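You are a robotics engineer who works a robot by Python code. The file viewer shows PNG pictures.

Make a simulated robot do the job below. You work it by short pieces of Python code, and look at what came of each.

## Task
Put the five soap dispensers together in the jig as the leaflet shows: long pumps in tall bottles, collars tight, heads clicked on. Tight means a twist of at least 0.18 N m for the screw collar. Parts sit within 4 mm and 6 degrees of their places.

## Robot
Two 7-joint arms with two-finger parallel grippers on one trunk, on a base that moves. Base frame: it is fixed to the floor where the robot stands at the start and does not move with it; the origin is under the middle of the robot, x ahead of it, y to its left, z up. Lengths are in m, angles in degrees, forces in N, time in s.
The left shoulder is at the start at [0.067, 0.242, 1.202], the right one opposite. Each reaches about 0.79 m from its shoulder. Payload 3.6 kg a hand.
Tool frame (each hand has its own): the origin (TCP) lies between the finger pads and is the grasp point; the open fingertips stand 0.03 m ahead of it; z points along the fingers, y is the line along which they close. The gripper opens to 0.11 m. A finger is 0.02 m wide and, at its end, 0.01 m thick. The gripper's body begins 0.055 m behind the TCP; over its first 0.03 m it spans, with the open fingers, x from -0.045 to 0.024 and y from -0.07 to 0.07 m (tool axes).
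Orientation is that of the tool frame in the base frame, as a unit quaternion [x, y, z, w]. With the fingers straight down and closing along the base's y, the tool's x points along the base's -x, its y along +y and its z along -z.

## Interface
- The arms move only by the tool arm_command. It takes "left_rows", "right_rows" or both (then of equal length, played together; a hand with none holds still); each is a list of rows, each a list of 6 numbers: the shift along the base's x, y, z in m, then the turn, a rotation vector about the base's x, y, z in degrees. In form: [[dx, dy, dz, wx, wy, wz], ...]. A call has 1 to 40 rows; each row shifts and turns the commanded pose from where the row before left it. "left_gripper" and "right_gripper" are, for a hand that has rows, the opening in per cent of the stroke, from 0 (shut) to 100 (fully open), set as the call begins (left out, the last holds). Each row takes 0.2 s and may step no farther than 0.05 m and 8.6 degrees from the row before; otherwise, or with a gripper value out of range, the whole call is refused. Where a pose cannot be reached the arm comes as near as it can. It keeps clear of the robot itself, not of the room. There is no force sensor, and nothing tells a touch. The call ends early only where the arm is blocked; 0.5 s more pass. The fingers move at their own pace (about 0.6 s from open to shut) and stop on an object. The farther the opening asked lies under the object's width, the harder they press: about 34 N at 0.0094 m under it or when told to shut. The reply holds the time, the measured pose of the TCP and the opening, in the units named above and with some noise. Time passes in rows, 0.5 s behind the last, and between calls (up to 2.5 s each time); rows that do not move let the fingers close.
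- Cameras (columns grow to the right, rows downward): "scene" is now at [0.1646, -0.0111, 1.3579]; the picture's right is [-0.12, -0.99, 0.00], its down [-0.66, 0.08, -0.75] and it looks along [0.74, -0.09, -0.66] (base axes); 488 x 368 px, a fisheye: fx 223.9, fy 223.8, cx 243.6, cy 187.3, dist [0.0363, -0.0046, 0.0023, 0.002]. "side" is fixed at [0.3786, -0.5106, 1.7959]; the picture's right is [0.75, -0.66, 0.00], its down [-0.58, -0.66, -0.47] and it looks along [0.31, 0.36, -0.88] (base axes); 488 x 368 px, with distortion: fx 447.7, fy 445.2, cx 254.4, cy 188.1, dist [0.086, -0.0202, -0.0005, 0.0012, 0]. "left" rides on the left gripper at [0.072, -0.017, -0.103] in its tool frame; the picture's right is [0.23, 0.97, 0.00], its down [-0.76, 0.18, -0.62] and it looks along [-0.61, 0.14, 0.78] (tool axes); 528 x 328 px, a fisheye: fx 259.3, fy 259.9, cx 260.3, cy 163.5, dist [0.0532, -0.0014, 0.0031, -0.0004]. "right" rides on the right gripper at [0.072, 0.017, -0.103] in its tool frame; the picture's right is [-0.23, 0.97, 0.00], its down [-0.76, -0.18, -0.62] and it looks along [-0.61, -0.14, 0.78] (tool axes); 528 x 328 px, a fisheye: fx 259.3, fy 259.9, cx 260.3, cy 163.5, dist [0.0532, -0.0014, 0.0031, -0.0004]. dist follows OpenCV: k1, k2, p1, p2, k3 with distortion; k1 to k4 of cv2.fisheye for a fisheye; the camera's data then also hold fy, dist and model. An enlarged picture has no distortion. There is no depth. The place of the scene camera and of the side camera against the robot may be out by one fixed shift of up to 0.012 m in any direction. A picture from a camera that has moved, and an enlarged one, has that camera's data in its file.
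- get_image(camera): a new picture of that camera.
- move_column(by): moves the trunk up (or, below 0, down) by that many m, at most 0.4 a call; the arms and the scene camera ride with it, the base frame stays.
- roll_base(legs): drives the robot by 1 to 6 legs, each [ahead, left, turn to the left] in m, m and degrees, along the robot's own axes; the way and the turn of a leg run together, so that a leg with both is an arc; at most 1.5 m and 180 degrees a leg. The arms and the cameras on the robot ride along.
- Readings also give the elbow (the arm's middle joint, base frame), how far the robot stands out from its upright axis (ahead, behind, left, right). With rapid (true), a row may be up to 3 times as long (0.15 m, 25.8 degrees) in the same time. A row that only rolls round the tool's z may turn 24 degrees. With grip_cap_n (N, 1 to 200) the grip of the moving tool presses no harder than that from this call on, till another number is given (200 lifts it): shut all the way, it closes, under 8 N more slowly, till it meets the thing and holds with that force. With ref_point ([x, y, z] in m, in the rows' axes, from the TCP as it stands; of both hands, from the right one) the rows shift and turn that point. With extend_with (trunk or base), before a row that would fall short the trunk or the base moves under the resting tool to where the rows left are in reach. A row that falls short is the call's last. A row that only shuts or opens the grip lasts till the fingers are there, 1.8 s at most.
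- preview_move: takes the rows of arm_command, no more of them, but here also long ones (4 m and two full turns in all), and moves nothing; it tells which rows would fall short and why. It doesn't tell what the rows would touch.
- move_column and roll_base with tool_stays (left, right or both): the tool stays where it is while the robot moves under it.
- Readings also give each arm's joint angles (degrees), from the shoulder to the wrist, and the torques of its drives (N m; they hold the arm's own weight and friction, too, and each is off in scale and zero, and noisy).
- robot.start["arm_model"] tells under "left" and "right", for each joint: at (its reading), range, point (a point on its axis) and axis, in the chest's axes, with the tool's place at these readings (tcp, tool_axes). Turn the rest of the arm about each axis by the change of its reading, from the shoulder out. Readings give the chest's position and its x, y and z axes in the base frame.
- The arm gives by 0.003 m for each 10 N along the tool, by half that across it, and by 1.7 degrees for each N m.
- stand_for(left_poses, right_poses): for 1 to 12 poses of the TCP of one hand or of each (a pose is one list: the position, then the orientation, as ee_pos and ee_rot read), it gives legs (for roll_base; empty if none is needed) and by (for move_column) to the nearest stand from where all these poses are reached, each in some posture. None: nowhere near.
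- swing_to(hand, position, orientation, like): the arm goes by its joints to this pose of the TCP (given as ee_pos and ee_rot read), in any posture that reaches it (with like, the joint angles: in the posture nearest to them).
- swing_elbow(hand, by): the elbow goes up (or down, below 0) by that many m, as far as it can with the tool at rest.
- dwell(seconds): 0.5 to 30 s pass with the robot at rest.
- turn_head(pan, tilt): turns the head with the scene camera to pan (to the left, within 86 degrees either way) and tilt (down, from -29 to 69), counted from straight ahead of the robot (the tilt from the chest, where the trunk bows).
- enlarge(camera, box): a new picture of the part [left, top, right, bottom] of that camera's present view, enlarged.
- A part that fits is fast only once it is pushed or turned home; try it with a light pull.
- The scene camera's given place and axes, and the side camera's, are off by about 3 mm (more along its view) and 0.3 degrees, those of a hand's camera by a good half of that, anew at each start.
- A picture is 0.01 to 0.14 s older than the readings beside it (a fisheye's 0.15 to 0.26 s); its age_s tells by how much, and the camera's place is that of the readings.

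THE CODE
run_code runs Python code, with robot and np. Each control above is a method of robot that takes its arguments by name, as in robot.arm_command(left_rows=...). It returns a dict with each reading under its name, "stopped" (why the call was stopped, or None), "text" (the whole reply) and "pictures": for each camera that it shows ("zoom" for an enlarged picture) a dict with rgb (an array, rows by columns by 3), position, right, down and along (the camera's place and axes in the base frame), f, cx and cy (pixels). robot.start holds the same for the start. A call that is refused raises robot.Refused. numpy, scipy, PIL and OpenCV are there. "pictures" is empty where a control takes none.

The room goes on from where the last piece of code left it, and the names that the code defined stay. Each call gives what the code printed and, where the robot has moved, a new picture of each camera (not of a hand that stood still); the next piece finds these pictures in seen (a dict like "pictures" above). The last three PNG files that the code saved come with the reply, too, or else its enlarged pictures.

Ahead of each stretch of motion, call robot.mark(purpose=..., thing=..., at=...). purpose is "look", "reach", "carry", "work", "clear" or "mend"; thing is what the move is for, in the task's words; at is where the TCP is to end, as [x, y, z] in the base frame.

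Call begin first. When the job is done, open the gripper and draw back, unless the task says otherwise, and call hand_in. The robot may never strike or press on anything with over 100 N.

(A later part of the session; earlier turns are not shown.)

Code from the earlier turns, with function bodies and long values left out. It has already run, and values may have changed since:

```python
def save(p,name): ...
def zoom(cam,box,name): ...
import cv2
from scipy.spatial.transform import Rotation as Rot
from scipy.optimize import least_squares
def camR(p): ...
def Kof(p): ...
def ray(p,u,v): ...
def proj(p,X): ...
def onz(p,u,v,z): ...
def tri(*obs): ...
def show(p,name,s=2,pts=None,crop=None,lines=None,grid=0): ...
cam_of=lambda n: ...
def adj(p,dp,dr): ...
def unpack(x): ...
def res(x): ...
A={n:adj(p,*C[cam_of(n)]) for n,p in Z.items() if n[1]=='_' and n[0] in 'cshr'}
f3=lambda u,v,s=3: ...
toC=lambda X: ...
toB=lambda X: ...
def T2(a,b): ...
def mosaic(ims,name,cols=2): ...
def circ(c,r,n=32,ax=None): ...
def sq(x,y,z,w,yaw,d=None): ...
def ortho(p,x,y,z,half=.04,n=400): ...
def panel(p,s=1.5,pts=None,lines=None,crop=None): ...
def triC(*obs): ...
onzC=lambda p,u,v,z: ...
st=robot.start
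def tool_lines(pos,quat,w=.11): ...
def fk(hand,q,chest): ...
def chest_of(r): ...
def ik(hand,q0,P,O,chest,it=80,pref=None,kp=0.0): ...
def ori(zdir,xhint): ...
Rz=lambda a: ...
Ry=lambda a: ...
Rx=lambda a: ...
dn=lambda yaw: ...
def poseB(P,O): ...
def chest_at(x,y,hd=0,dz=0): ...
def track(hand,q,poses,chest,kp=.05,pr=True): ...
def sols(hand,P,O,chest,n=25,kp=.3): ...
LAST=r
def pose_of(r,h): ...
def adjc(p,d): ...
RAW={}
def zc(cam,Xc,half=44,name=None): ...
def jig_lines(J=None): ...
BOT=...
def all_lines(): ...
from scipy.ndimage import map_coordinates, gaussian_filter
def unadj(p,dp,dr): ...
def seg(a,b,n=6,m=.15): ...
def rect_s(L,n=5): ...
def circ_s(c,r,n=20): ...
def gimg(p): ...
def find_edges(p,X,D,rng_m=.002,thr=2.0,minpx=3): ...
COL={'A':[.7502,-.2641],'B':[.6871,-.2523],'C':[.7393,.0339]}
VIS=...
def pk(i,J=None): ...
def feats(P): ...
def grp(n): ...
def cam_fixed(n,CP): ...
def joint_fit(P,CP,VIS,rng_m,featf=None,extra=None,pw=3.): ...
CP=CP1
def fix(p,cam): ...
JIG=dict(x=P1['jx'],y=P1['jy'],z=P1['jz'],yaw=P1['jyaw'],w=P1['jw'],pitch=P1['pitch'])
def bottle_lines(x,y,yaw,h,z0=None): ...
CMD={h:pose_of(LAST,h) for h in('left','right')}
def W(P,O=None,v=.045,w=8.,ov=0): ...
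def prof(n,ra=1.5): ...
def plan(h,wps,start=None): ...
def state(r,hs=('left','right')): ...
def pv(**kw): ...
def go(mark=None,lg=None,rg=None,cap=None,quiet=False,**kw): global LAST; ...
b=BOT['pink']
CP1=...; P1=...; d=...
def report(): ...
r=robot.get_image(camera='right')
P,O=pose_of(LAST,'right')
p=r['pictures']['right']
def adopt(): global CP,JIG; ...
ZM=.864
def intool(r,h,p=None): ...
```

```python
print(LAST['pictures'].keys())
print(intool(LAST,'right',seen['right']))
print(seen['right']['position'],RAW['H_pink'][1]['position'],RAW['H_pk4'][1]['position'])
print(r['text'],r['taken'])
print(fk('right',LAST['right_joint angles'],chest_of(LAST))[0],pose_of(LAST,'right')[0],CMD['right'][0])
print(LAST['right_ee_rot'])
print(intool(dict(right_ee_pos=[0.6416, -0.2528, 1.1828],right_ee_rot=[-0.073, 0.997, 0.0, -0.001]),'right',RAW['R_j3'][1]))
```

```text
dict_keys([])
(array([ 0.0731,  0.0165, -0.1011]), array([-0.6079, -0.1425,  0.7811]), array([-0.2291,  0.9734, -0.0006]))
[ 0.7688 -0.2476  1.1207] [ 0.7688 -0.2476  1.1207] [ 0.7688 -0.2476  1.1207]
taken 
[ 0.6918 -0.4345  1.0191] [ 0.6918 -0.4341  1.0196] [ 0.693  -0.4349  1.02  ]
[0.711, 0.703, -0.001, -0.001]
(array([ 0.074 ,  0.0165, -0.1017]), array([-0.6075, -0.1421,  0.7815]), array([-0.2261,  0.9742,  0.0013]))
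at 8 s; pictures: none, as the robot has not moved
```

```python
# nominal mounts (tool axes), then calibrated correction in camera axes
MNT={'right':(np.array([.072,.017,-.103]),np.array([[-.2265,.974,0],[0,0,0],[-.6075,-.1413,.7817]])),
     'left':(np.array([.072,-.017,-.103]),np.array([[.2265,.974,0],[0,0,0],[-.6075,.1413,.7817]]))}
for h in MNT:
    R=MNT[h][1]; R[2]/=np.linalg.norm(R[2]); R[0]-=R[2]*(R[0]@R[2]); R[0]/=np.linalg.norm(R[0]); R[1]=np.cross(R[2],R[0])
MC={h:CP[h].copy() for h in MNT}
def handcam(raw,h,P,O):
    q=dict(raw); q['position']=toB(P+O@MNT[h][0]); R=toB(MNT[h][1]@O.T)
    q['right'],q['down'],q['along']=R
    return adjc(q,MC[h])
def hzoom(h,X,half=50,pose=None):
    P,O=pose or CMD[h]; cur=handcam(st['pictures'][h],h,P,O)
    u,v=proj(cur,toB(X))[0]
    if not(10<u<518 and 5<v<323): return None
    u=np.clip(u,half,528-half); v=np.clip(v,half,328-half)
    box=[int(u-half),int(v-half),int(u+half),int(v+half)]
    raw=robot.enlarge(camera=h,box=box)['pictures']['zoom']
    # an enlargement may have its own axes: keep its turn against the plain view
    g=robot.get_image(camera=h)['pictures'][h]
    rel=camR(raw)@camR(g).T
    if np.abs(rel-np.eye(3)).max()>2e-3: print('zoom axes differ',rel)
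    return raw
def grip_boxes(h,P,O,w=None):
    w=(LAST[h+'_grip_width'] if w is None else w)
    B=[(P+O@[0,s*(w/2+.008),-.014],O,np.array([.0125,.0095,.046])) for s in(1,-1)]
    B.append((P+O@[-.008,0,-.075],O,np.array([.031,.064,.019])))
    return B
BZ={k:ZM for k in BOT}
def bottle_boxes(skip=()):
    B=[]
    for k,b in BOT.items():
        if k in skip: continue
        hb=b[3]-.016
        B+=[(np.array([b[0],b[1],BZ[k]+hb/2]),Rz(b[2]),np.array([.0215,.0215,hb/2+.001])),(np.array([b[0],b[1],BZ[k]+hb+.007]),Rz(0),np.array([.012,.012,.007]))]
    B.append((np.array([.712,.0125,.974]),np.eye(3),np.array([.146,.022,.0045])))
    return B
def visible(p,X,boxes):
    o=toC(p['position']); ok=np.ones(len(X),bool)
    for c,R,hf in boxes:
        a=(o-c)@R; dd=(X-o)@R; dd=np.where(np.abs(dd)<1e-9,1e-9,dd)
        t1=(-hf-a)/dd; t2=(hf-a)/dd; tn=np.minimum(t1,t2).max(1); tf=np.maximum(t1,t2).min(1)
        ok&=~((tn<tf)&(tn<.995)&(tf>0))
    return ok
def fit(picf,featf,x0,sig,boxes=None,rngs=(.003,.0012,.0008),pw=1.,thr=2.):
    """picf(x)->list of pictures, featf(x)->list of (X,D); edge fit with priors"""
    x=np.array(x0,float); x0=x.copy(); sig=np.array(sig,float)
    for rg in rngs:
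        ps=picf(x); F=featf(x); obs=[]
        for i,p in enumerate(ps):
            for j,(X,D) in enumerate(F):
                e,nr,ok=find_edges(p,X,D,rng_m=rg,thr=thr)
                if boxes is not None: ok&=visible(p,X,boxes(x) if callable(boxes) else boxes)
                if ok.any(): obs.append((i,j,e[ok],nr[ok],ok))
        if not obs: print('no edges'); return x,dict(n=0)
        def rs(x,det=False):
            ps=picf(x); F=featf(x)
            r=np.concatenate([((proj(ps[i],toB(F[j][0][ok]))-e)*nr).sum(1) for i,j,e,nr,ok in obs])
            if det: return r
            return np.r_[np.sign(r)*np.sqrt(np.log1p(r**2))/pw,(x-x0)/sig]
        s=least_squares(rs,x,x_scale=sig,max_nfev=30); x=s.x
    r=rs(x,True)
    return x,dict(n=len(r),med=round(float(np.median(np.abs(r))),2),inl=round(float((np.abs(r)<1.5).mean()),2))
FILLED=set(); EXTRA=[]
def world_feats(skip=()):
    F=feats(P1); out=[F['lb%d'%i] for i in range(5)]+[F['pk%d'%i] for i in range(5) if i not in FILLED]
    out+=[circ_s([b[0],b[1],BZ[k]+b[3]],.008) for k,b in BOT.items() if k not in skip and k not in NECKHID]
    out+=[circ_s([*c,P1['cz']],.005) for k,c in COL.items()]
    return out+EXTRA
NECKHID=set(); LOG=[]; TRUE={}
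def moved(pose,x): return pose[0]+x[:3],Rot.from_rotvec(x[3:6]).as_matrix()@pose[1]
def locate(h,at,skip=(),more=(),half=55,sig=(.003,.005)):
    raws=[r for r in (hzoom(h,X,half) for X in at) if r is not None]
    F=world_feats(skip)
    x,info=fit(lambda x:[handcam(r,h,*moved(CMD[h],x)) for r in raws],lambda x:F,np.zeros(6),[sig[0]]*3+[sig[1]]*3,
               boxes=lambda x:grip_boxes(h,*moved(CMD[h],x))+bottle_boxes(skip)+list(more),rngs=(.004,.0015,.0008))
    TRUE[h]=moved(CMD[h],x); P,O=pose_of(LAST,h)
    g=raws[0]; Og=toC(camR(g)).T@MNT[h][1]; Pg=toC(g['position'])-Og@MNT[h][0]
    print(h,'true-cmd mm',np.round(x[:3]*1000,1),'deg',np.round(np.degrees(x[3:]),2),info,'| reading-cmd',np.round((P-CMD[h][0])*1000,1),'| cam-cmd',np.round((Pg-CMD[h][0])*1000,1))
    LOG.append((h,CMD[h],TRUE[h],(P,O),(Pg,Og),raws))
    return [handcam(r,h,*TRUE[h]) for r in raws]
ps=locate('right',[[.61,-.40,.9],[.69,-.435,.948],[.76,-.485,.88],[.641,-.503,.976]])
def finger_lines(h,pose,w=None):
    P,O=pose; w=LAST[h+'_grip_width'] if w is None else w
    return [P+np.array([[-.01,s*w/2,-.02],[-.01,s*w/2,.03],[.01,s*w/2,.03],[.01,s*w/2,-.02]])@O.T for s in(1,-1)]
P,O=TRUE['right']
fs=[handcam(hzoom('right',P+O@[0,s*.031,.02],44),'right',P,O) for s in(1,-1)]
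mosaic([panel(p,1,lines=all_lines()) for p in ps]+[panel(p,1,lines=finger_lines('right',TRUE['right'])) for p in fs],'m',3)
```

```text
right true-cmd mm [-1.7  2.  -1.4] deg [-0.03  0.09 -0.12] {'n': 106, 'med': 0.29, 'inl': 0.93} | reading-cmd [-1.2  0.8 -0.4] | cam-cmd [-1.7  1.9 -2.2]
at 8 s; pictures: m.png
```

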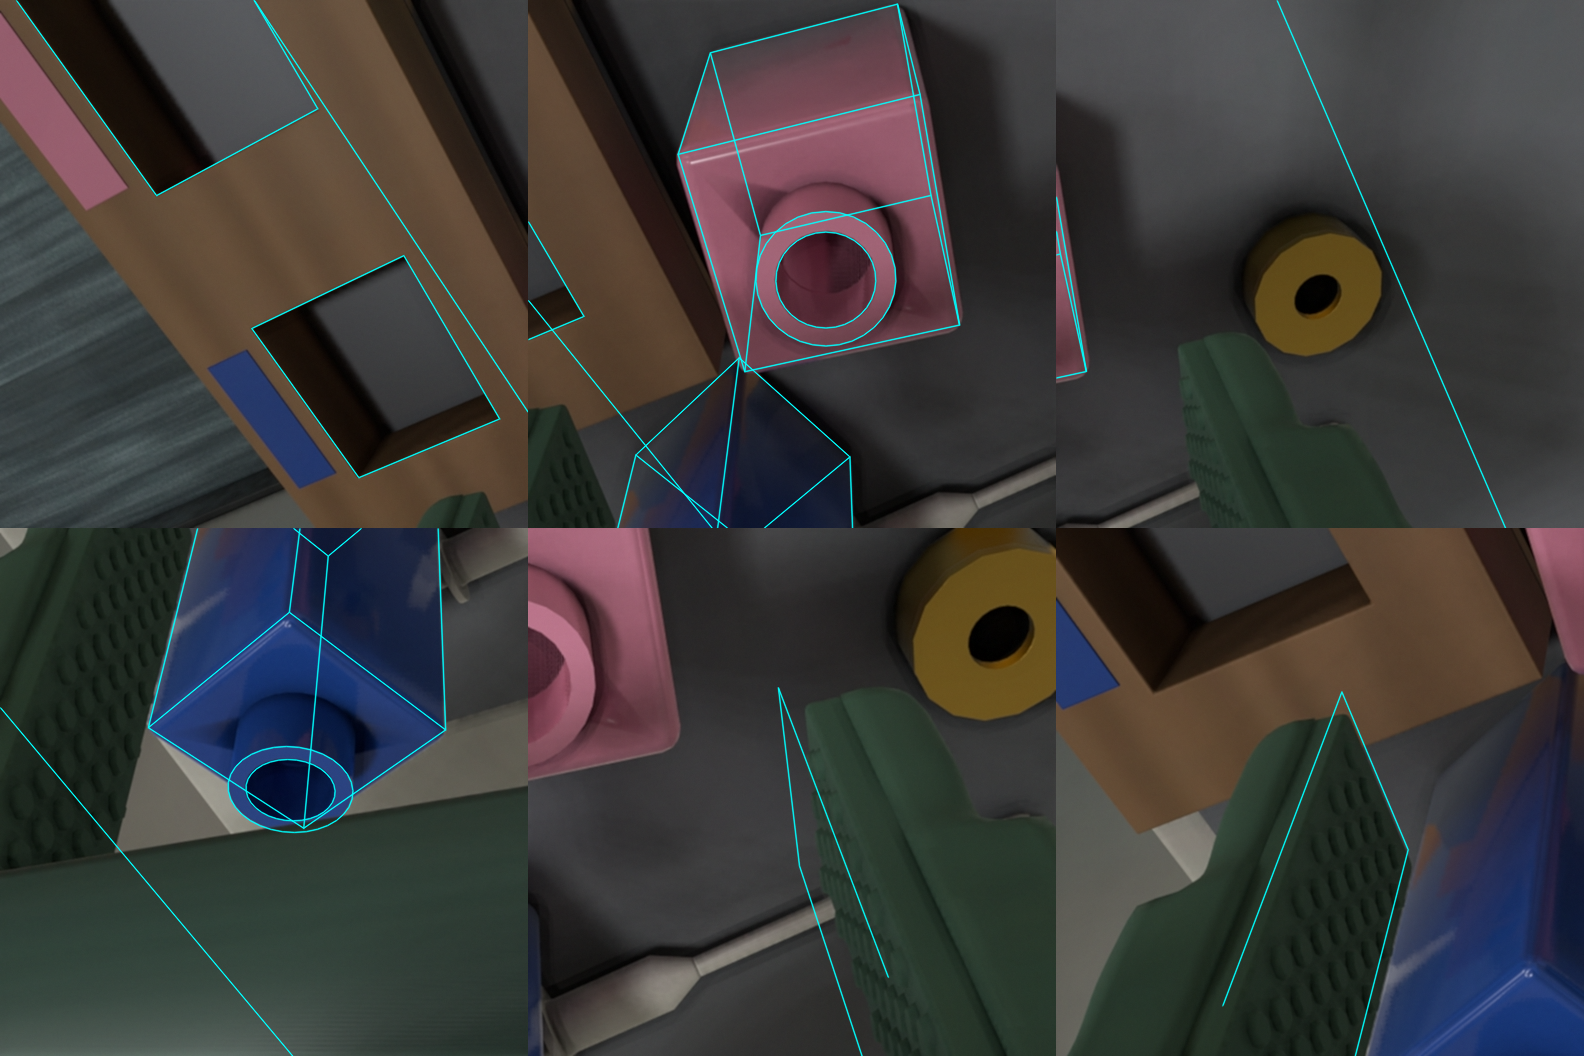

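```python
CMD['right']=TRUE['right']
b=BOT['pink']
go(('reach','pink bottle'),right=[W([b[0],b[1],.935],dn(b[2]-90),v=.035)])
go(rg=34,right=[])
GRASP=CMD['right']
go(('carry','pink bottle'),right=[W([b[0],b[1],.935+.052],v=.035),W([*pk(3)[:2],.935+.046],dn(JIG['yaw']-90),v=.035,ov=1)])
def held_bottle(h,name,guess):
    """guess: bottle bottom centre and yaw in the world; fit the neck rings with the hand at TRUE"""
    H=BOT[name][3]; P,O=TRUE[h]
    p=handcam(hzoom(h,guess+[0,0,H],60,pose=TRUE[h]),h,P,O)
    x,info=fit(lambda x:[p],lambda x:[circ_s(guess+x[:3]+[0,0,H],.008,30),circ_s(guess+x[:3]+[0,0,H],.011+x[3],30)],np.zeros(4),[.002,.002,.0007,.0002],boxes=grip_boxes(h,P,O)[2:],rngs=(.0014,.0008,.0005))
    print(name,'held: neck',guess+x[:3]+[0,0,H],'in tool',(guess+x[:3]+[0,0,H]-P)@O,x[3],info)
    return guess+x[:3],p
bb=[(np.array([*pk(3)[:2],.95]),np.eye(3),np.array([.023,.023,.043]))]
ps=locate('right',[pk(2),pk(3)+[-.03,0,0],pk(4),[.69,-.253,.88]],skip=['pink'],more=bb)
mosaic([panel(p,1,lines=jig_lines()) for p in ps]+[panel(handcam(robot.get_image(camera='right')['pictures']['right'],'right',*TRUE['right']),1,lines=jig_lines()+bottle_lines(*pk(3)[:2],0,.084,ZM+.046))],'m',3)
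```

```text
rows 4 t 9.4 chest z 1.2049
right P [ 0.6932 -0.4381  0.9367] dP mm [ 0.  -4.4  1.7] dR [ 0.1 -0.1  0.2] grip 0.0625 
   q [110.1, 70.3, -119.9, 102.4, -114.2, 84.6, -75.1] tau [12.21, -2.41, 6.53, 0.17, -0.04, -0.01, -0.01] elbow [ 0.445 -0.549  1.218]
rows 1 t 10.2 chest z 1.2049
right P [ 0.693  -0.438   0.9372] dP mm [-0.1 -4.3  2.2] dR [0.1 0.1 0.2] grip 0.0415 
   q [110.1, 70.4, -119.9, 102.4, -114.2, 84.8, -75.1] tau [12.59, -3.57, 7.36, -0.21, 0.02, 0.04, -0.1] elbow [ 0.445 -0.549  1.218]
rows 6 t 11.8 chest z 1.2046
right P [ 0.6142 -0.3466  0.982 ] dP mm [ 0.8 -2.4  1. ] dR [-0.2  0.   0. ] grip 0.0415 
   q [119.0, 73.4, -120.7, 129.3, -119.9, 93.9, -64.5] tau [9.55, -4.17, 6.45, -0.17, 0.01, -0.1, -0.07] elbow [ 0.425 -0.557  1.231]
right true-cmd mm [ 2.  -2.8 -0.8] deg [-0.04 -0.1  -0.25] {'n': 9, 'med': 0.22, 'inl': 1.0} | reading-cmd [ 0.8 -2.4  1. ] | cam-cmd [ 0.5 -1.5 -1. ]
at 12 s; pictures: scene, right, side, m.png
```

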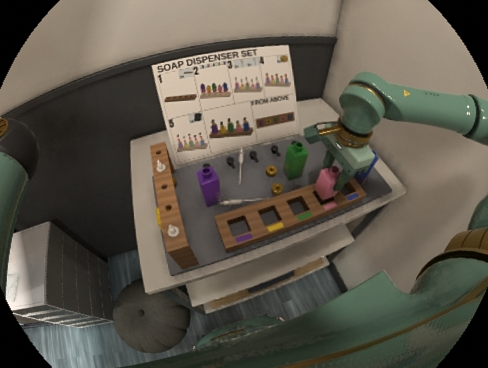

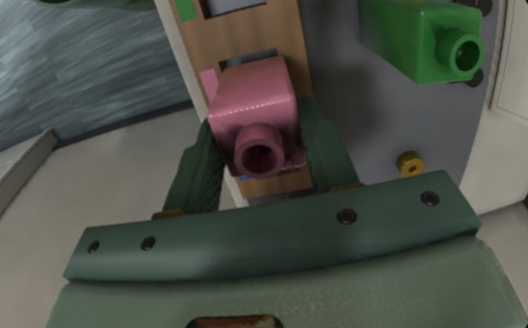

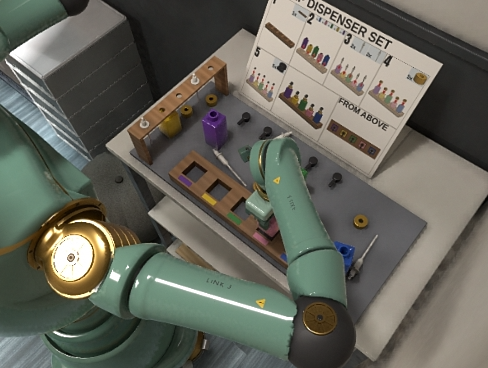

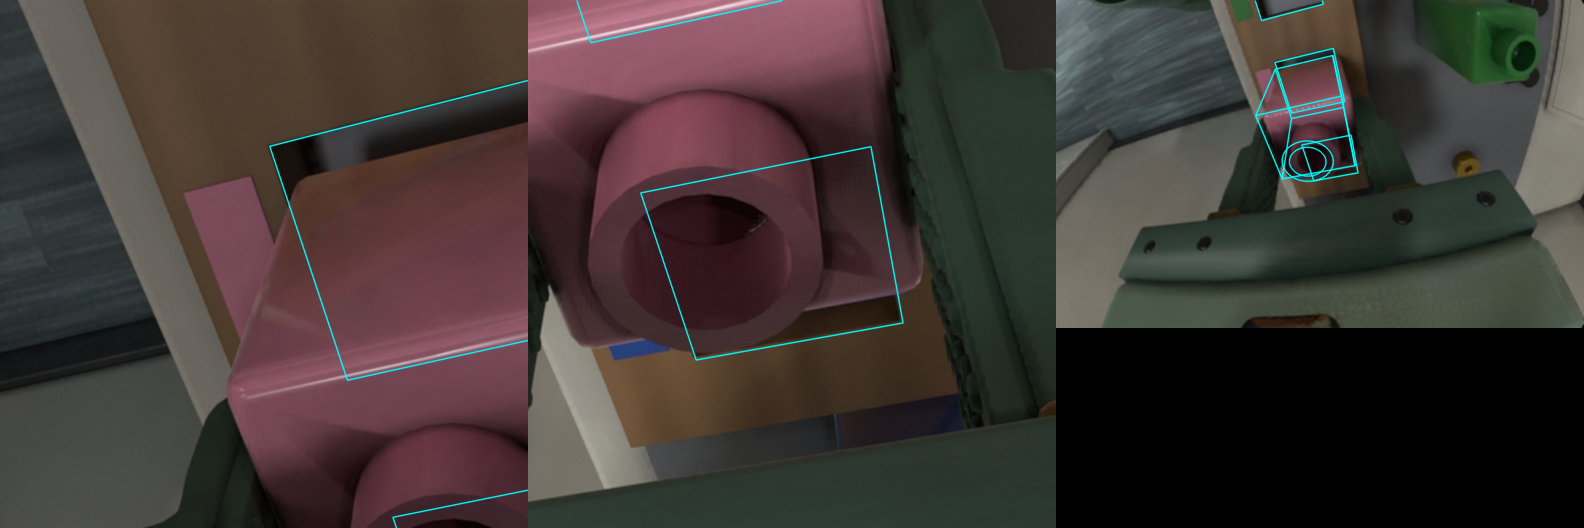

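```python
def jig_feats():
    F=[]
    for i in range(5):
        F.append(rect_s(sq(*(pk(i)+Rz(JIG['yaw'])@[P1['lx'],0,P1['lz']]),P1['ld'],JIG['yaw'],P1['lw']),8))
        if i not in FILLED: F.append(rect_s(sq(*pk(i),JIG['w'],JIG['yaw']),12))
    L=sq(JIG['x'],JIG['y'],JIG['z'],JD[0],JIG['yaw'],JD[1])
    F+=[seg(L[1],L[2],8,.05),seg(L[3],L[0],8,.05)] if False else []
    return F
JD=[.082,.39]
def world_feats(skip=()):
    out=jig_feats()+[circ_s([b[0],b[1],BZ[k]+b[3]],.008) for k,b in BOT.items() if k not in skip and k not in NECKHID]
    out+=[circ_s([*c,P1['cz']],.005,12) for k,c in COL.items()]
    return out+EXTRA
def tiles(h,F,boxes,nt=6,half=50):
    P,O=CMD[h]; cur=handcam(st['pictures'][h],h,P,O)
    X=np.concatenate([f[0] for f in F]); ok=visible(cur,X,boxes); q=proj(cur,toB(X))[ok]
    q=q[(q[:,0]>4)&(q[:,0]<524)&(q[:,1]>3)&(q[:,1]<325)]; raws=[]
    cand=[(u,v) for u in range(half,528-half+1,12) for v in range(half,328-half+1,12)]
    while len(q)>3 and len(raws)<nt:
        cnt=[((np.abs(q-c)<half-5).all(1)).sum() for c in cand]; c=cand[int(np.argmax(cnt))]
        if max(cnt)<4: break
        raws.append(robot.enlarge(camera=h,box=[c[0]-half,c[1]-half,c[0]+half,c[1]+half])['pictures']['zoom'])
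        q=q[~(np.abs(q-c)<half-5).all(1)]
    return raws
def locate(h,skip=(),more=(),nt=6,sig=(.002,.004),F=None):
    F=world_feats(skip) if F is None else F
    bx=lambda x:grip_boxes(h,*moved(CMD[h],x))+bottle_boxes(skip)+list(more)
    raws=tiles(h,F,bx(np.zeros(6)),nt)
    P,O=pose_of(LAST,h); g=raws[0]; Og=toC(camR(g)).T@MNT[h][1]; Pg=toC(g['position'])-Og@MNT[h][0]
    x0=np.r_[(P+Pg)/2-CMD[h][0],Rot.from_matrix(Og@CMD[h][1].T).as_rotvec()]
    x,info=fit(lambda x:[handcam(r,h,*moved(CMD[h],x)) for r in raws],lambda x:F,x0,[sig[0]]*3+[sig[1]]*3,boxes=bx,rngs=(.003,.0015,.0008))
    TRUE[h]=moved(CMD[h],x)
    print(h,'true-cmd mm',np.round(x[:3]*1000,1),'deg',np.round(np.degrees(x[3:]),2),info,'| reading-cmd',np.round((P-CMD[h][0])*1000,1),'| cam-cmd',np.round((Pg-CMD[h][0])*1000,1))
    LOG.append((h,CMD[h],TRUE[h],(P,O),(Pg,Og),raws))
    return [handcam(r,h,*TRUE[h]) for r in raws]
bb=[(np.array([*pk(3)[:2],.952]),np.eye(3),np.array([.0215,.0215,.043]))]
ps=locate('right',skip=['pink'],more=bb)
g=TRUE['right'][0]+[0,.002,-.071]
g,p=held_bottle('right','pink',g)
print('bottom',g,'pocket',pk(3),'err',(pk(3)-g)*1000)
LL=jig_lines()+bottle_lines(g[0],g[1],0,.084,g[2])
q=handcam(hzoom('right',g+[0,.02,.02],60,pose=TRUE['right']),'right',*TRUE['right'])
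mosaic([panel(p_,1,lines=LL) for p_ in ps[:4]+[p,q]],'m',3)
```

```text
right true-cmd mm [ 2.6 -2.8  0.2] deg [ 0.15  0.04 -0.19] {'n': 74, 'med': 0.4, 'inl': 1.0} | reading-cmd [ 0.8 -2.4  1. ] | cam-cmd [ 0.5 -1.5 -1. ]
pink held: neck [ 0.6177 -0.3443  0.9948] in tool [ 0.0027  0.0017 -0.0135] 2.7747842374797934e-05 {'n': 58, 'med': 0.21, 'inl': 0.9}
bottom [ 0.6177 -0.3443  0.9108] pocket [ 0.6134 -0.3441  0.8975] err [ -4.288    0.1481 -13.2832]
at 12 s; pictures: m.png
```

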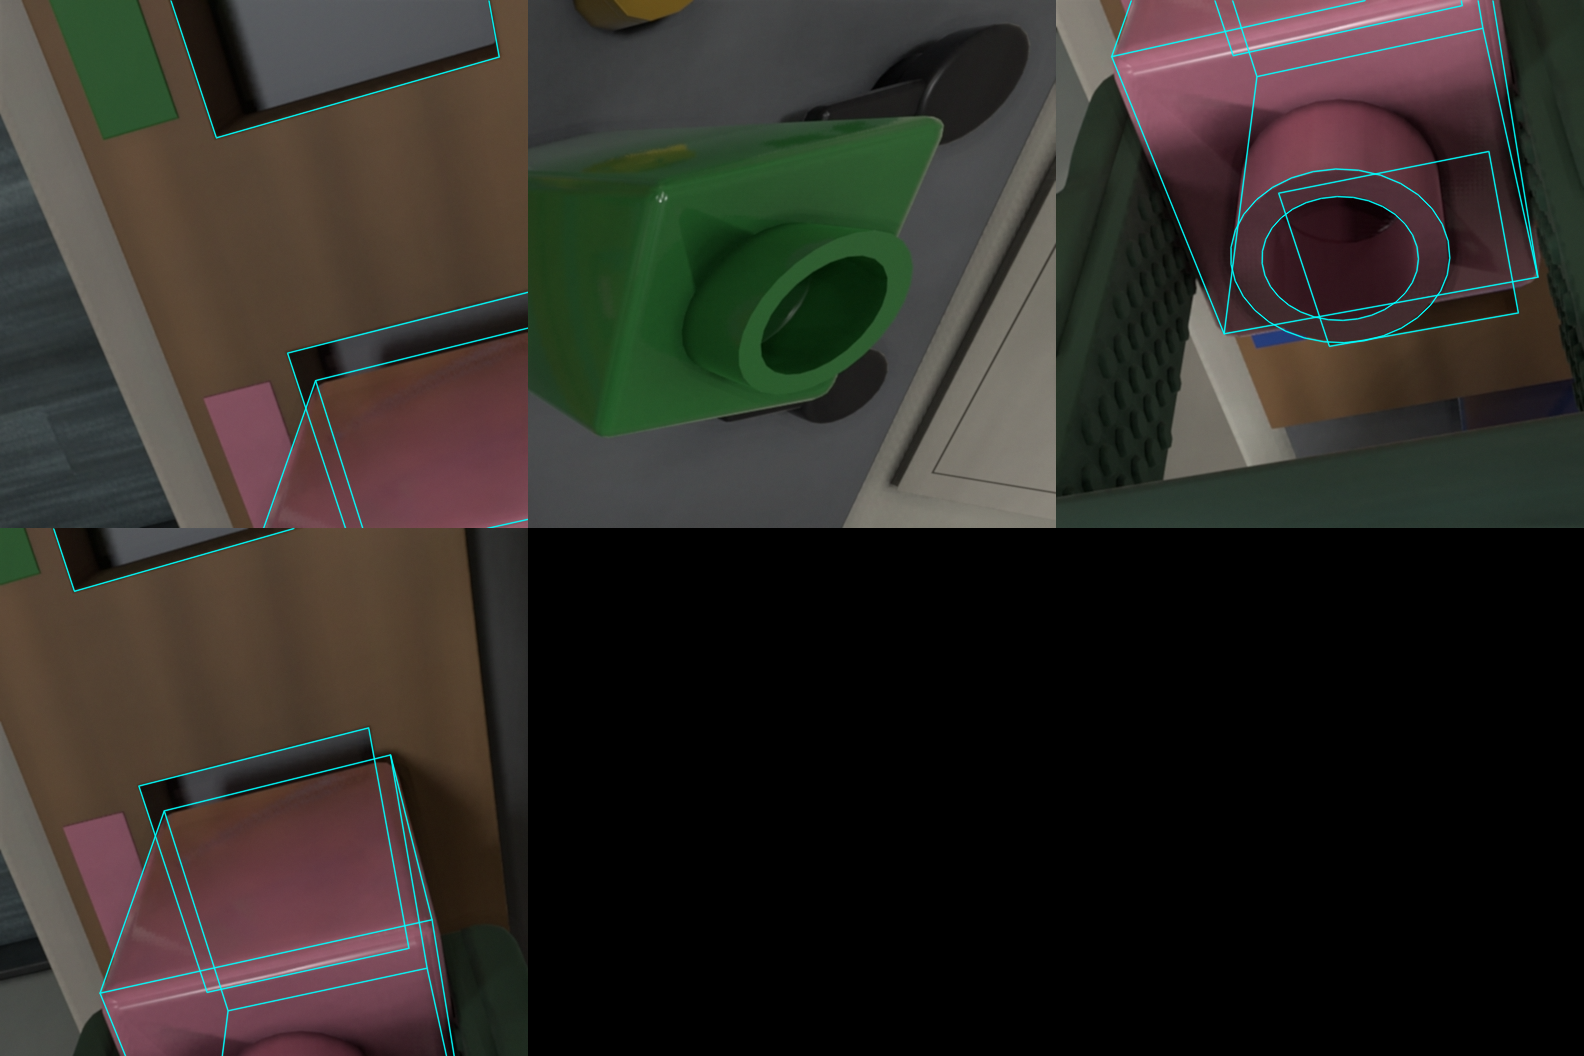

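```python
def shift_mount(h,dtool):
    MC[h][:3]+=MNT[h][1]@np.array(dtool)
inh=(g-TRUE['right'][0])@TRUE['right'][1]
shift_mount('right',[0,-.0014,0]); P,O=TRUE['right']; TRUE['right']=(P+O@[0,.0014,0],O); inh[1]-=.0014
CMD['right']=TRUE['right']; O=dn(JIG['yaw']-90)
go(('carry','pink bottle'),right=[W(pk(3)+[0,0,.004]-O@inh,O,v=.01)])
def check_bottle(h,name,i,inh):
    P,O=CMD[h]; g=P+O@inh
    bb=[(g+[0,0,BOT[name][3]/2],np.eye(3),np.array([.0215,.0215,BOT[name][3]/2+.001]))]
    ps=locate(h,skip=[name],more=bb)
    P,O=TRUE[h]; g,p=held_bottle(h,name,P+O@inh)
    print('bottom',g,'to pocket mm',np.round((pk(i)-g)*1000,1))
    LL=jig_lines()+bottle_lines(g[0],g[1],0,BOT[name][3],g[2])
    q=hzoom(h,g+O@[.02,0,0],60,pose=TRUE[h])
    mosaic([panel(p_,1,lines=LL) for p_ in [ps[0],p]+([handcam(q,h,P,O)] if q else [])],'m',3)
    return (g-P)@O
inh=check_bottle('right','pink',3,inh)
```

```text
rows 2 t 12.5 chest z 1.2046
right P [ 0.6095 -0.3465  0.9723] dP mm [-3.6  0.1  0.4] dR [-0.2  0.   0. ] grip 0.0415 
   q [117.6, 73.9, -121.2, 129.8, -121.0, 92.5, -63.6] tau [9.73, -3.47, 6.36, 0.84, -0.09, -0.08, -0.01] elbow [ 0.421 -0.557  1.229]
right true-cmd mm [-4.7  1.4  0.9] deg [-0.28  0.63 -0.41] {'n': 50, 'med': 1.2, 'inl': 0.6} | reading-cmd [-3.6  0.1  0.4] | cam-cmd [-4.1  0.8 -0.7]
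pink held: neck [ 0.6089 -0.3422  0.9866] in tool [ 0.0029  0.0003 -0.0138] 1.0345486292332996e-05 {'n': 58, 'med': 0.24, 'inl': 0.9}
bottom [ 0.6089 -0.3422  0.9026] to pocket mm [ 4.5 -2.  -5.2]
at 13 s; pictures: scene, right, side, m.png
```

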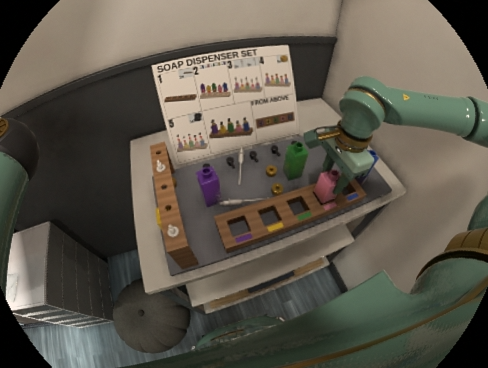

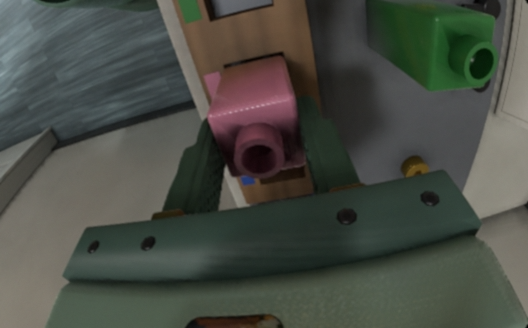

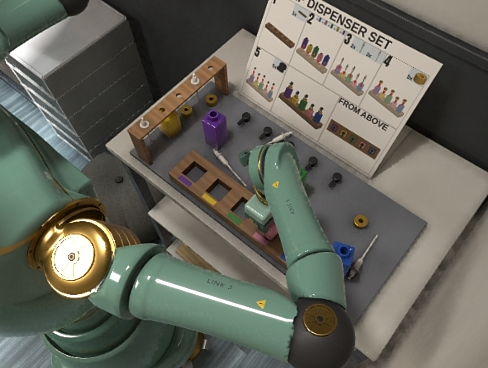

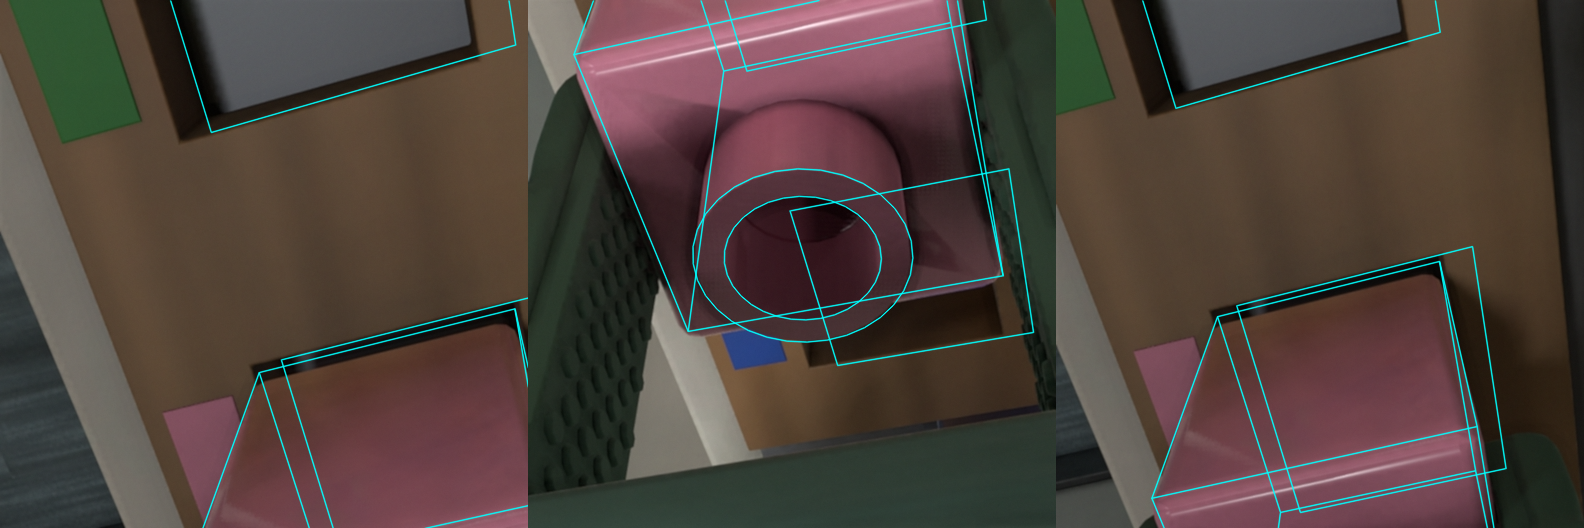

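```python
_GM={}
def gmag(p):
    k=id(p['rgb'])
    if k not in _GM:
        im=gimg(p); gy=np.gradient(im,axis=0); gx=np.gradient(im,axis=1)
        _GM[k]=(p['rgb'],gaussian_filter((gx*gx).sum(2),1.5),gaussian_filter((gx*gy).sum(2),1.5),gaussian_filter((gy*gy).sum(2),1.5))
    return _GM[k][1:]
def coarse(ps,F,boxes,rng=.007,step=.0007,dz=(0,),sig=.008):
    """shift of the features (world) with the best oriented edge score"""
    X=np.concatenate([f[0] for f in F]); D=np.concatenate([f[1] for f in F]); g=np.arange(-rng,rng+1e-9,step)
    S=np.array([[a,b,c] for a in g for b in g for c in dz]); tot=np.zeros(len(S))
    for p in ps:
        H,W_=p['rgb'].shape[:2]; q=proj(p,toB(X)); ok=visible(p,X,boxes)&(q[:,0]>0)&(q[:,0]<W_)&(q[:,1]>0)&(q[:,1]<H)&((toB(X)-p['position'])@p['along']>0.02)
        if not ok.any(): continue
        q=q[ok]; t=proj(p,toB(X[ok]+D[ok]*.001))-q; t/=np.linalg.norm(t,axis=1)[:,None]+1e-9; nx,ny=-t[:,1],t[:,0]
        J=np.stack([(proj(p,toB(X[ok]+e*.001))-q)/.001 for e in np.eye(3)],-1)
        Q=q[None]+np.einsum('nij,sj->sni',J,S); u=np.round(Q[...,0]).astype(int); v=np.round(Q[...,1]).astype(int)
        ins=(u>=0)&(u<W_)&(v>=0)&(v<H); u=np.clip(u,0,W_-1); v=np.clip(v,0,H-1); a,b,c=gmag(p)
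        e=np.sqrt(np.maximum(0,a[v,u]*(nx*nx-ny*ny)+4*b[v,u]*nx*ny+c[v,u]*(ny*ny-nx*nx)))
        tot+=(np.minimum(e,5)*ins).sum(1)
    return S[np.argmax(tot*np.exp(-.25*(np.linalg.norm(S,axis=1)/sig)**2))]
def locate(h,skip=(),more=(),nt=6,sig=(.002,.004),F=None,rng=.007):
    F=world_feats(skip) if F is None else F
    bx=lambda x:grip_boxes(h,*moved(CMD[h],x))+bottle_boxes(skip)+list(more)
    raws=tiles(h,F,bx(np.zeros(6)),nt)
    P,O=pose_of(LAST,h); g=raws[0]; Og=toC(camR(g)).T@MNT[h][1]; Pg=toC(g['position'])-Og@MNT[h][0]
    x0=np.r_[0,0,0,Rot.from_matrix(Og@CMD[h][1].T).as_rotvec()]
    x0[:3]=-coarse([handcam(r,h,*moved(CMD[h],x0)) for r in raws],F,bx(x0),rng=rng,dz=(-.002,0,.002))
    x,info=fit(lambda x:[handcam(r,h,*moved(CMD[h],x)) for r in raws],lambda x:F,x0,[sig[0]]*3+[sig[1]]*3,boxes=bx,rngs=(.0015,.001,.0007))
    TRUE[h]=moved(CMD[h],x)
    print(h,'true-cmd mm',np.round(x[:3]*1000,1),'deg',np.round(np.degrees(x[3:]),2),info,'| reading-true',np.round((P-TRUE[h][0])*1000,1),'| cam-true',np.round((Pg-TRUE[h][0])*1000,1))
    LOG.append((h,CMD[h],TRUE[h],(P,O),(Pg,Og),raws))
    return [handcam(r,h,*TRUE[h]) for r in raws]
inh=check_bottle('right','pink',3,inh)
```

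```text
right true-cmd mm [0.2 1.2 2.9] deg [0.26 0.11 0.05] {'n': 75, 'med': 0.6, 'inl': 1.0} | reading-true [-3.8 -1.1 -2.6] | cam-true [-4.3 -0.4 -3.6]
pink held: neck [ 0.6136 -0.3427  0.9885] in tool [ 0.0027  0.0003 -0.0136] 2.902933763002371e-06 {'n': 58, 'med': 0.26, 'inl': 0.9}
bottom [ 0.6136 -0.3427  0.9045] to pocket mm [-0.2 -1.4 -7. ]
at 13 s; pictures: m.png
```

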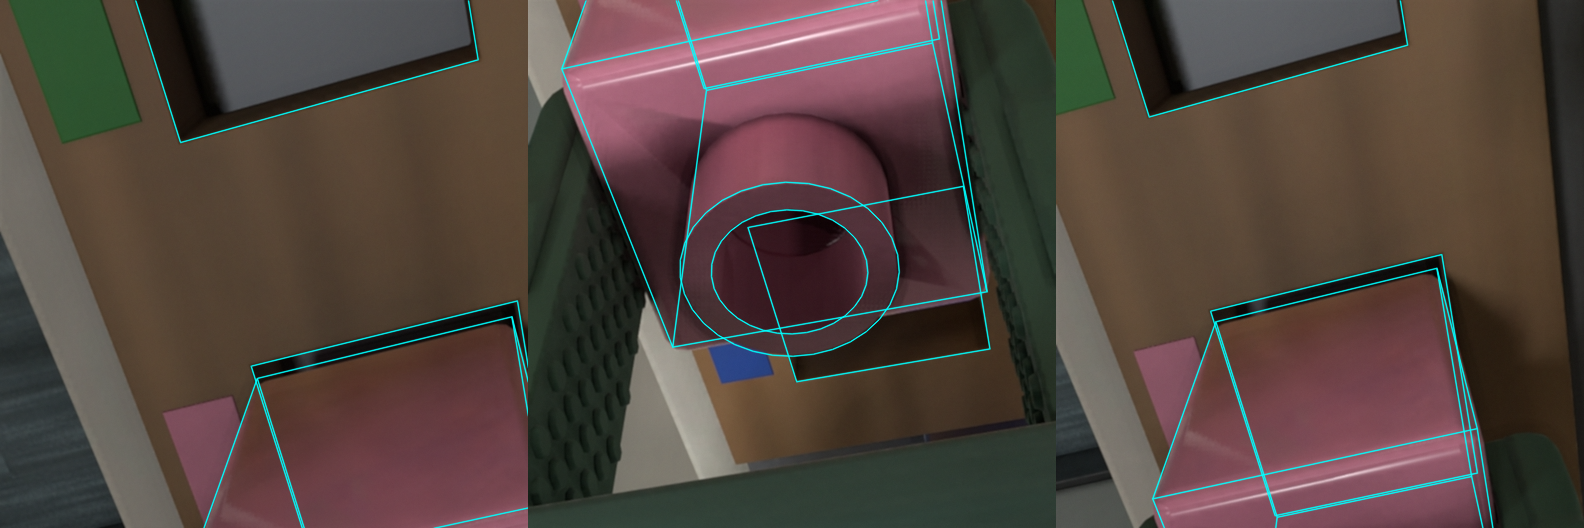

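```python
P,O=TRUE['right']; g=P+O@inh
LL=jig_lines()+bottle_lines(g[0],g[1],0,.084,g[2])+bottle_lines(*BOT['green'])+bottle_lines(*BOT['purple'])
a=zc('scene',g+[0,0,.03],41); b_=zc('scene',[.66,-.27,.92],50); c=zc('side',[.64,-.2,.92],55)
raws=LOG[-1][5]
mosaic([panel(p,1,lines=LL) for p in [a,b_,c]+[handcam(r,'right',P,O) for r in raws]],'m',3)
```

```text
at 13 s; pictures: m.png
```

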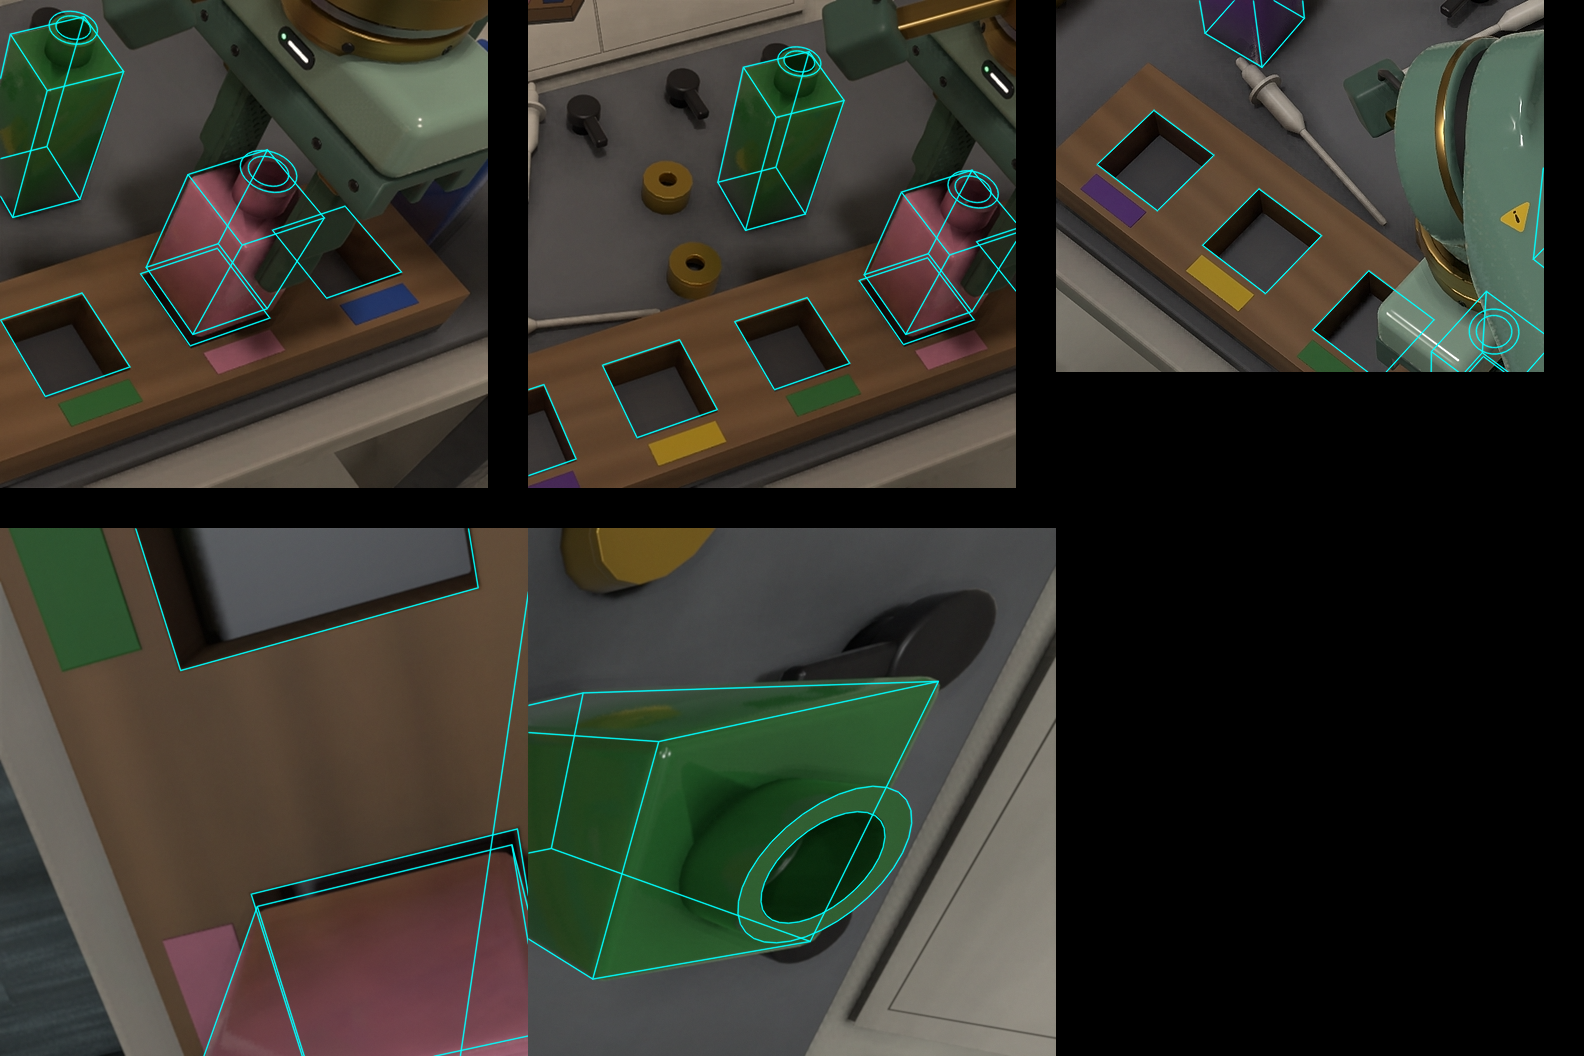

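```python
ZF=.8737
CMD['right']=(TRUE['right'][0],CMD['right'][1]); P,O=CMD['right']
r0=pose_of(LAST,'right')[0]
go(('carry','pink bottle'),right=[W(P+[-.0002,-.0007,-.0305],v=.012)])
print('moved',pose_of(LAST,'right')[0]-r0)
p=handcam(robot.enlarge(camera='right',box=[200,80,320,200])['pictures']['zoom'],'right',*CMD['right'])
g=CMD['right'][0]+O@inh
a=zc('scene',g+[0,0,.03],41)
mosaic([panel(q,1,lines=bottle_lines(*pk(3)[:2],0,.084,ZF)) for q in(p,a)],'m')
```

```text
rows 4 t 13.5 chest z 1.2048
right P [ 0.6109 -0.348   0.9431] dP mm [-2.2 -2.  -1.3] dR [-0.  -0.3  0. ] grip 0.0415 
   q [113.0, 73.2, -122.2, 128.7, -123.4, 87.4, -60.8] tau [6.01, -3.36, 3.46, 1.79, 0.63, 0.43, -0.06] elbow [ 0.426 -0.556  1.22 ]
moved [ 0.0014 -0.0015 -0.0292]
at 14 s; pictures: scene, right, side, m.png
```

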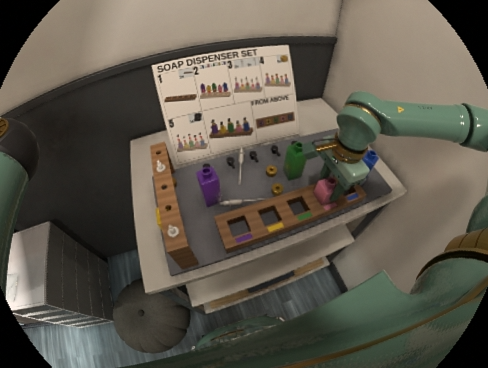

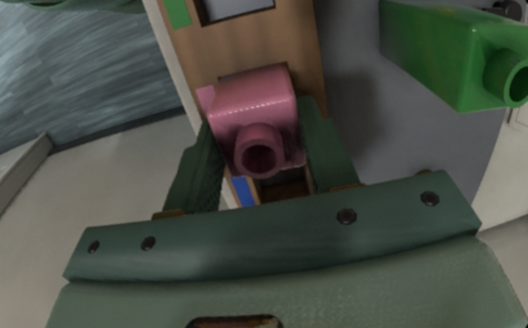

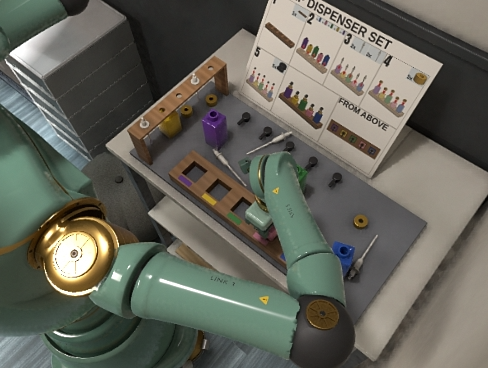

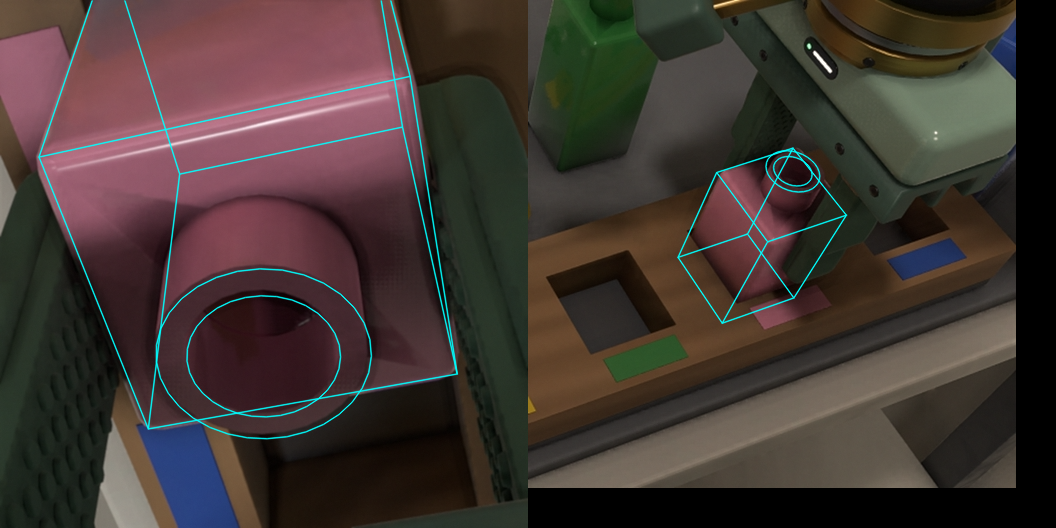

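```python
def placed(name,i):
    BOT[name][:3]=[*pk(i)[:2],JIG['yaw']]; BZ[name]=ZF; FILLED.add(i); NECKHID.add(name)
def locate(h,skip=(),more=(),nt=6,sig=(.002,.0006,.003),F=None,rng=.007,adopt=True):
    F=world_feats(skip) if F is None else F
    bx=lambda x:grip_boxes(h,*moved(CMD[h],x))+bottle_boxes(skip)+list(more)
    raws=tiles(h,F,bx(np.zeros(6)),nt)
    P,O=pose_of(LAST,h); g=raws[0]; Og=toC(camR(g)).T@MNT[h][1]; Pg=toC(g['position'])-Og@MNT[h][0]
    x0=np.r_[0,0,0,Rot.from_matrix(Og@CMD[h][1].T).as_rotvec()]
    x0[:3]=-coarse([handcam(r,h,*moved(CMD[h],x0)) for r in raws],F,bx(x0),rng=rng)
    x,info=fit(lambda x:[handcam(r,h,*moved(CMD[h],x)) for r in raws],lambda x:F,x0,[sig[0],sig[0],sig[1]]+[sig[2]]*3,boxes=bx,rngs=(.0015,.001,.0007),pw=2.)
    TRUE[h]=moved(CMD[h],x)
    print(h,'true-cmd mm',np.round(x[:3]*1000,1),'deg',np.round(np.degrees(x[3:]),2),info,'| reading-true',np.round((P-TRUE[h][0])*1000,1),'| cam-true',np.round((Pg-TRUE[h][0])*1000,1))
    LOG.append((h,CMD[h],TRUE[h],(P,O),(Pg,Og),raws))
    if adopt: CMD[h]=(TRUE[h][0],CMD[h][1])
    return [handcam(r,h,*TRUE[h]) for r in raws]
def all_lines(): return jig_lines()+sum([bottle_lines(*b,BZ[k]) for k,b in BOT.items()],[])
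def panel(p,s=1.5,pts=None,lines=None,crop=None):
    im=np.asarray(p['rgb']).astype(np.uint8); x0=y0=0
    if crop is not None:
        x0,y0,x1,y1=[int(c) for c in crop]; x0=max(x0,0); y0=max(y0,0); im=im[y0:y1,x0:x1]
    im=cv2.resize(im,None,fx=s,fy=s,interpolation=cv2.INTER_CUBIC)
    T=lambda q:(int(round(((q[0]-x0+.5)*s-.5)*16)),int(round(((q[1]-y0+.5)*s-.5)*16)))
    for L in (lines or []):
        q=proj(p,toB(L))
        if ((toB(L)-p['position'])@p['along']).min()<.02 or np.abs(q).max()>5000: continue
        for a,b in zip(q[:-1],q[1:]): cv2.line(im,T(a),T(b),(0,255,255),1,cv2.LINE_AA,4)
    if pts is not None:
        for q in proj(p,toB(pts)): cv2.circle(im,T(q),32,(255,0,0),-1,cv2.LINE_AA,4)
    return im
CMD['right']=(CMD['right'][0]-[0,0,.002],CMD['right'][1])
go(('clear','pink bottle'),rg=62,right=[],quiet=True); placed('pink',3)
P=CMD['right'][0]; b=BOT['blue']
go(('reach','blue bottle'),right=[W([P[0],P[1],1.03]),W([b[0],b[1],1.025],dn(b[2]-90),ov=1)])
ps=locate('right')
mosaic([panel(p,1,lines=all_lines()) for p in ps],'m',3)
```

```text
rows 6 t 15.9 chest z 1.2047
right P [ 0.6363 -0.5017  1.0235] dP mm [-4.8  0.5 -1.5] dR [ 0.  -0.2  0.2] grip 0.0626 
   q [125.7, 87.4, -117.1, 108.4, -124.2, 110.0, -127.3] tau [8.25, -7.49, 6.82, 0.08, 0.03, -0.05, -0.09] elbow [ 0.357 -0.573  1.211]
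right true-cmd mm [-4.8  2.1 -0.3] deg [ 0.05 -0.33  0.08] {'n': 31, 'med': 0.96, 'inl': 0.81} | reading-true [-0.  -1.6 -1.2] | cam-true [ 0.4 -1.5 -2.5]
at 16 s; pictures: scene, right, side, m.png
```

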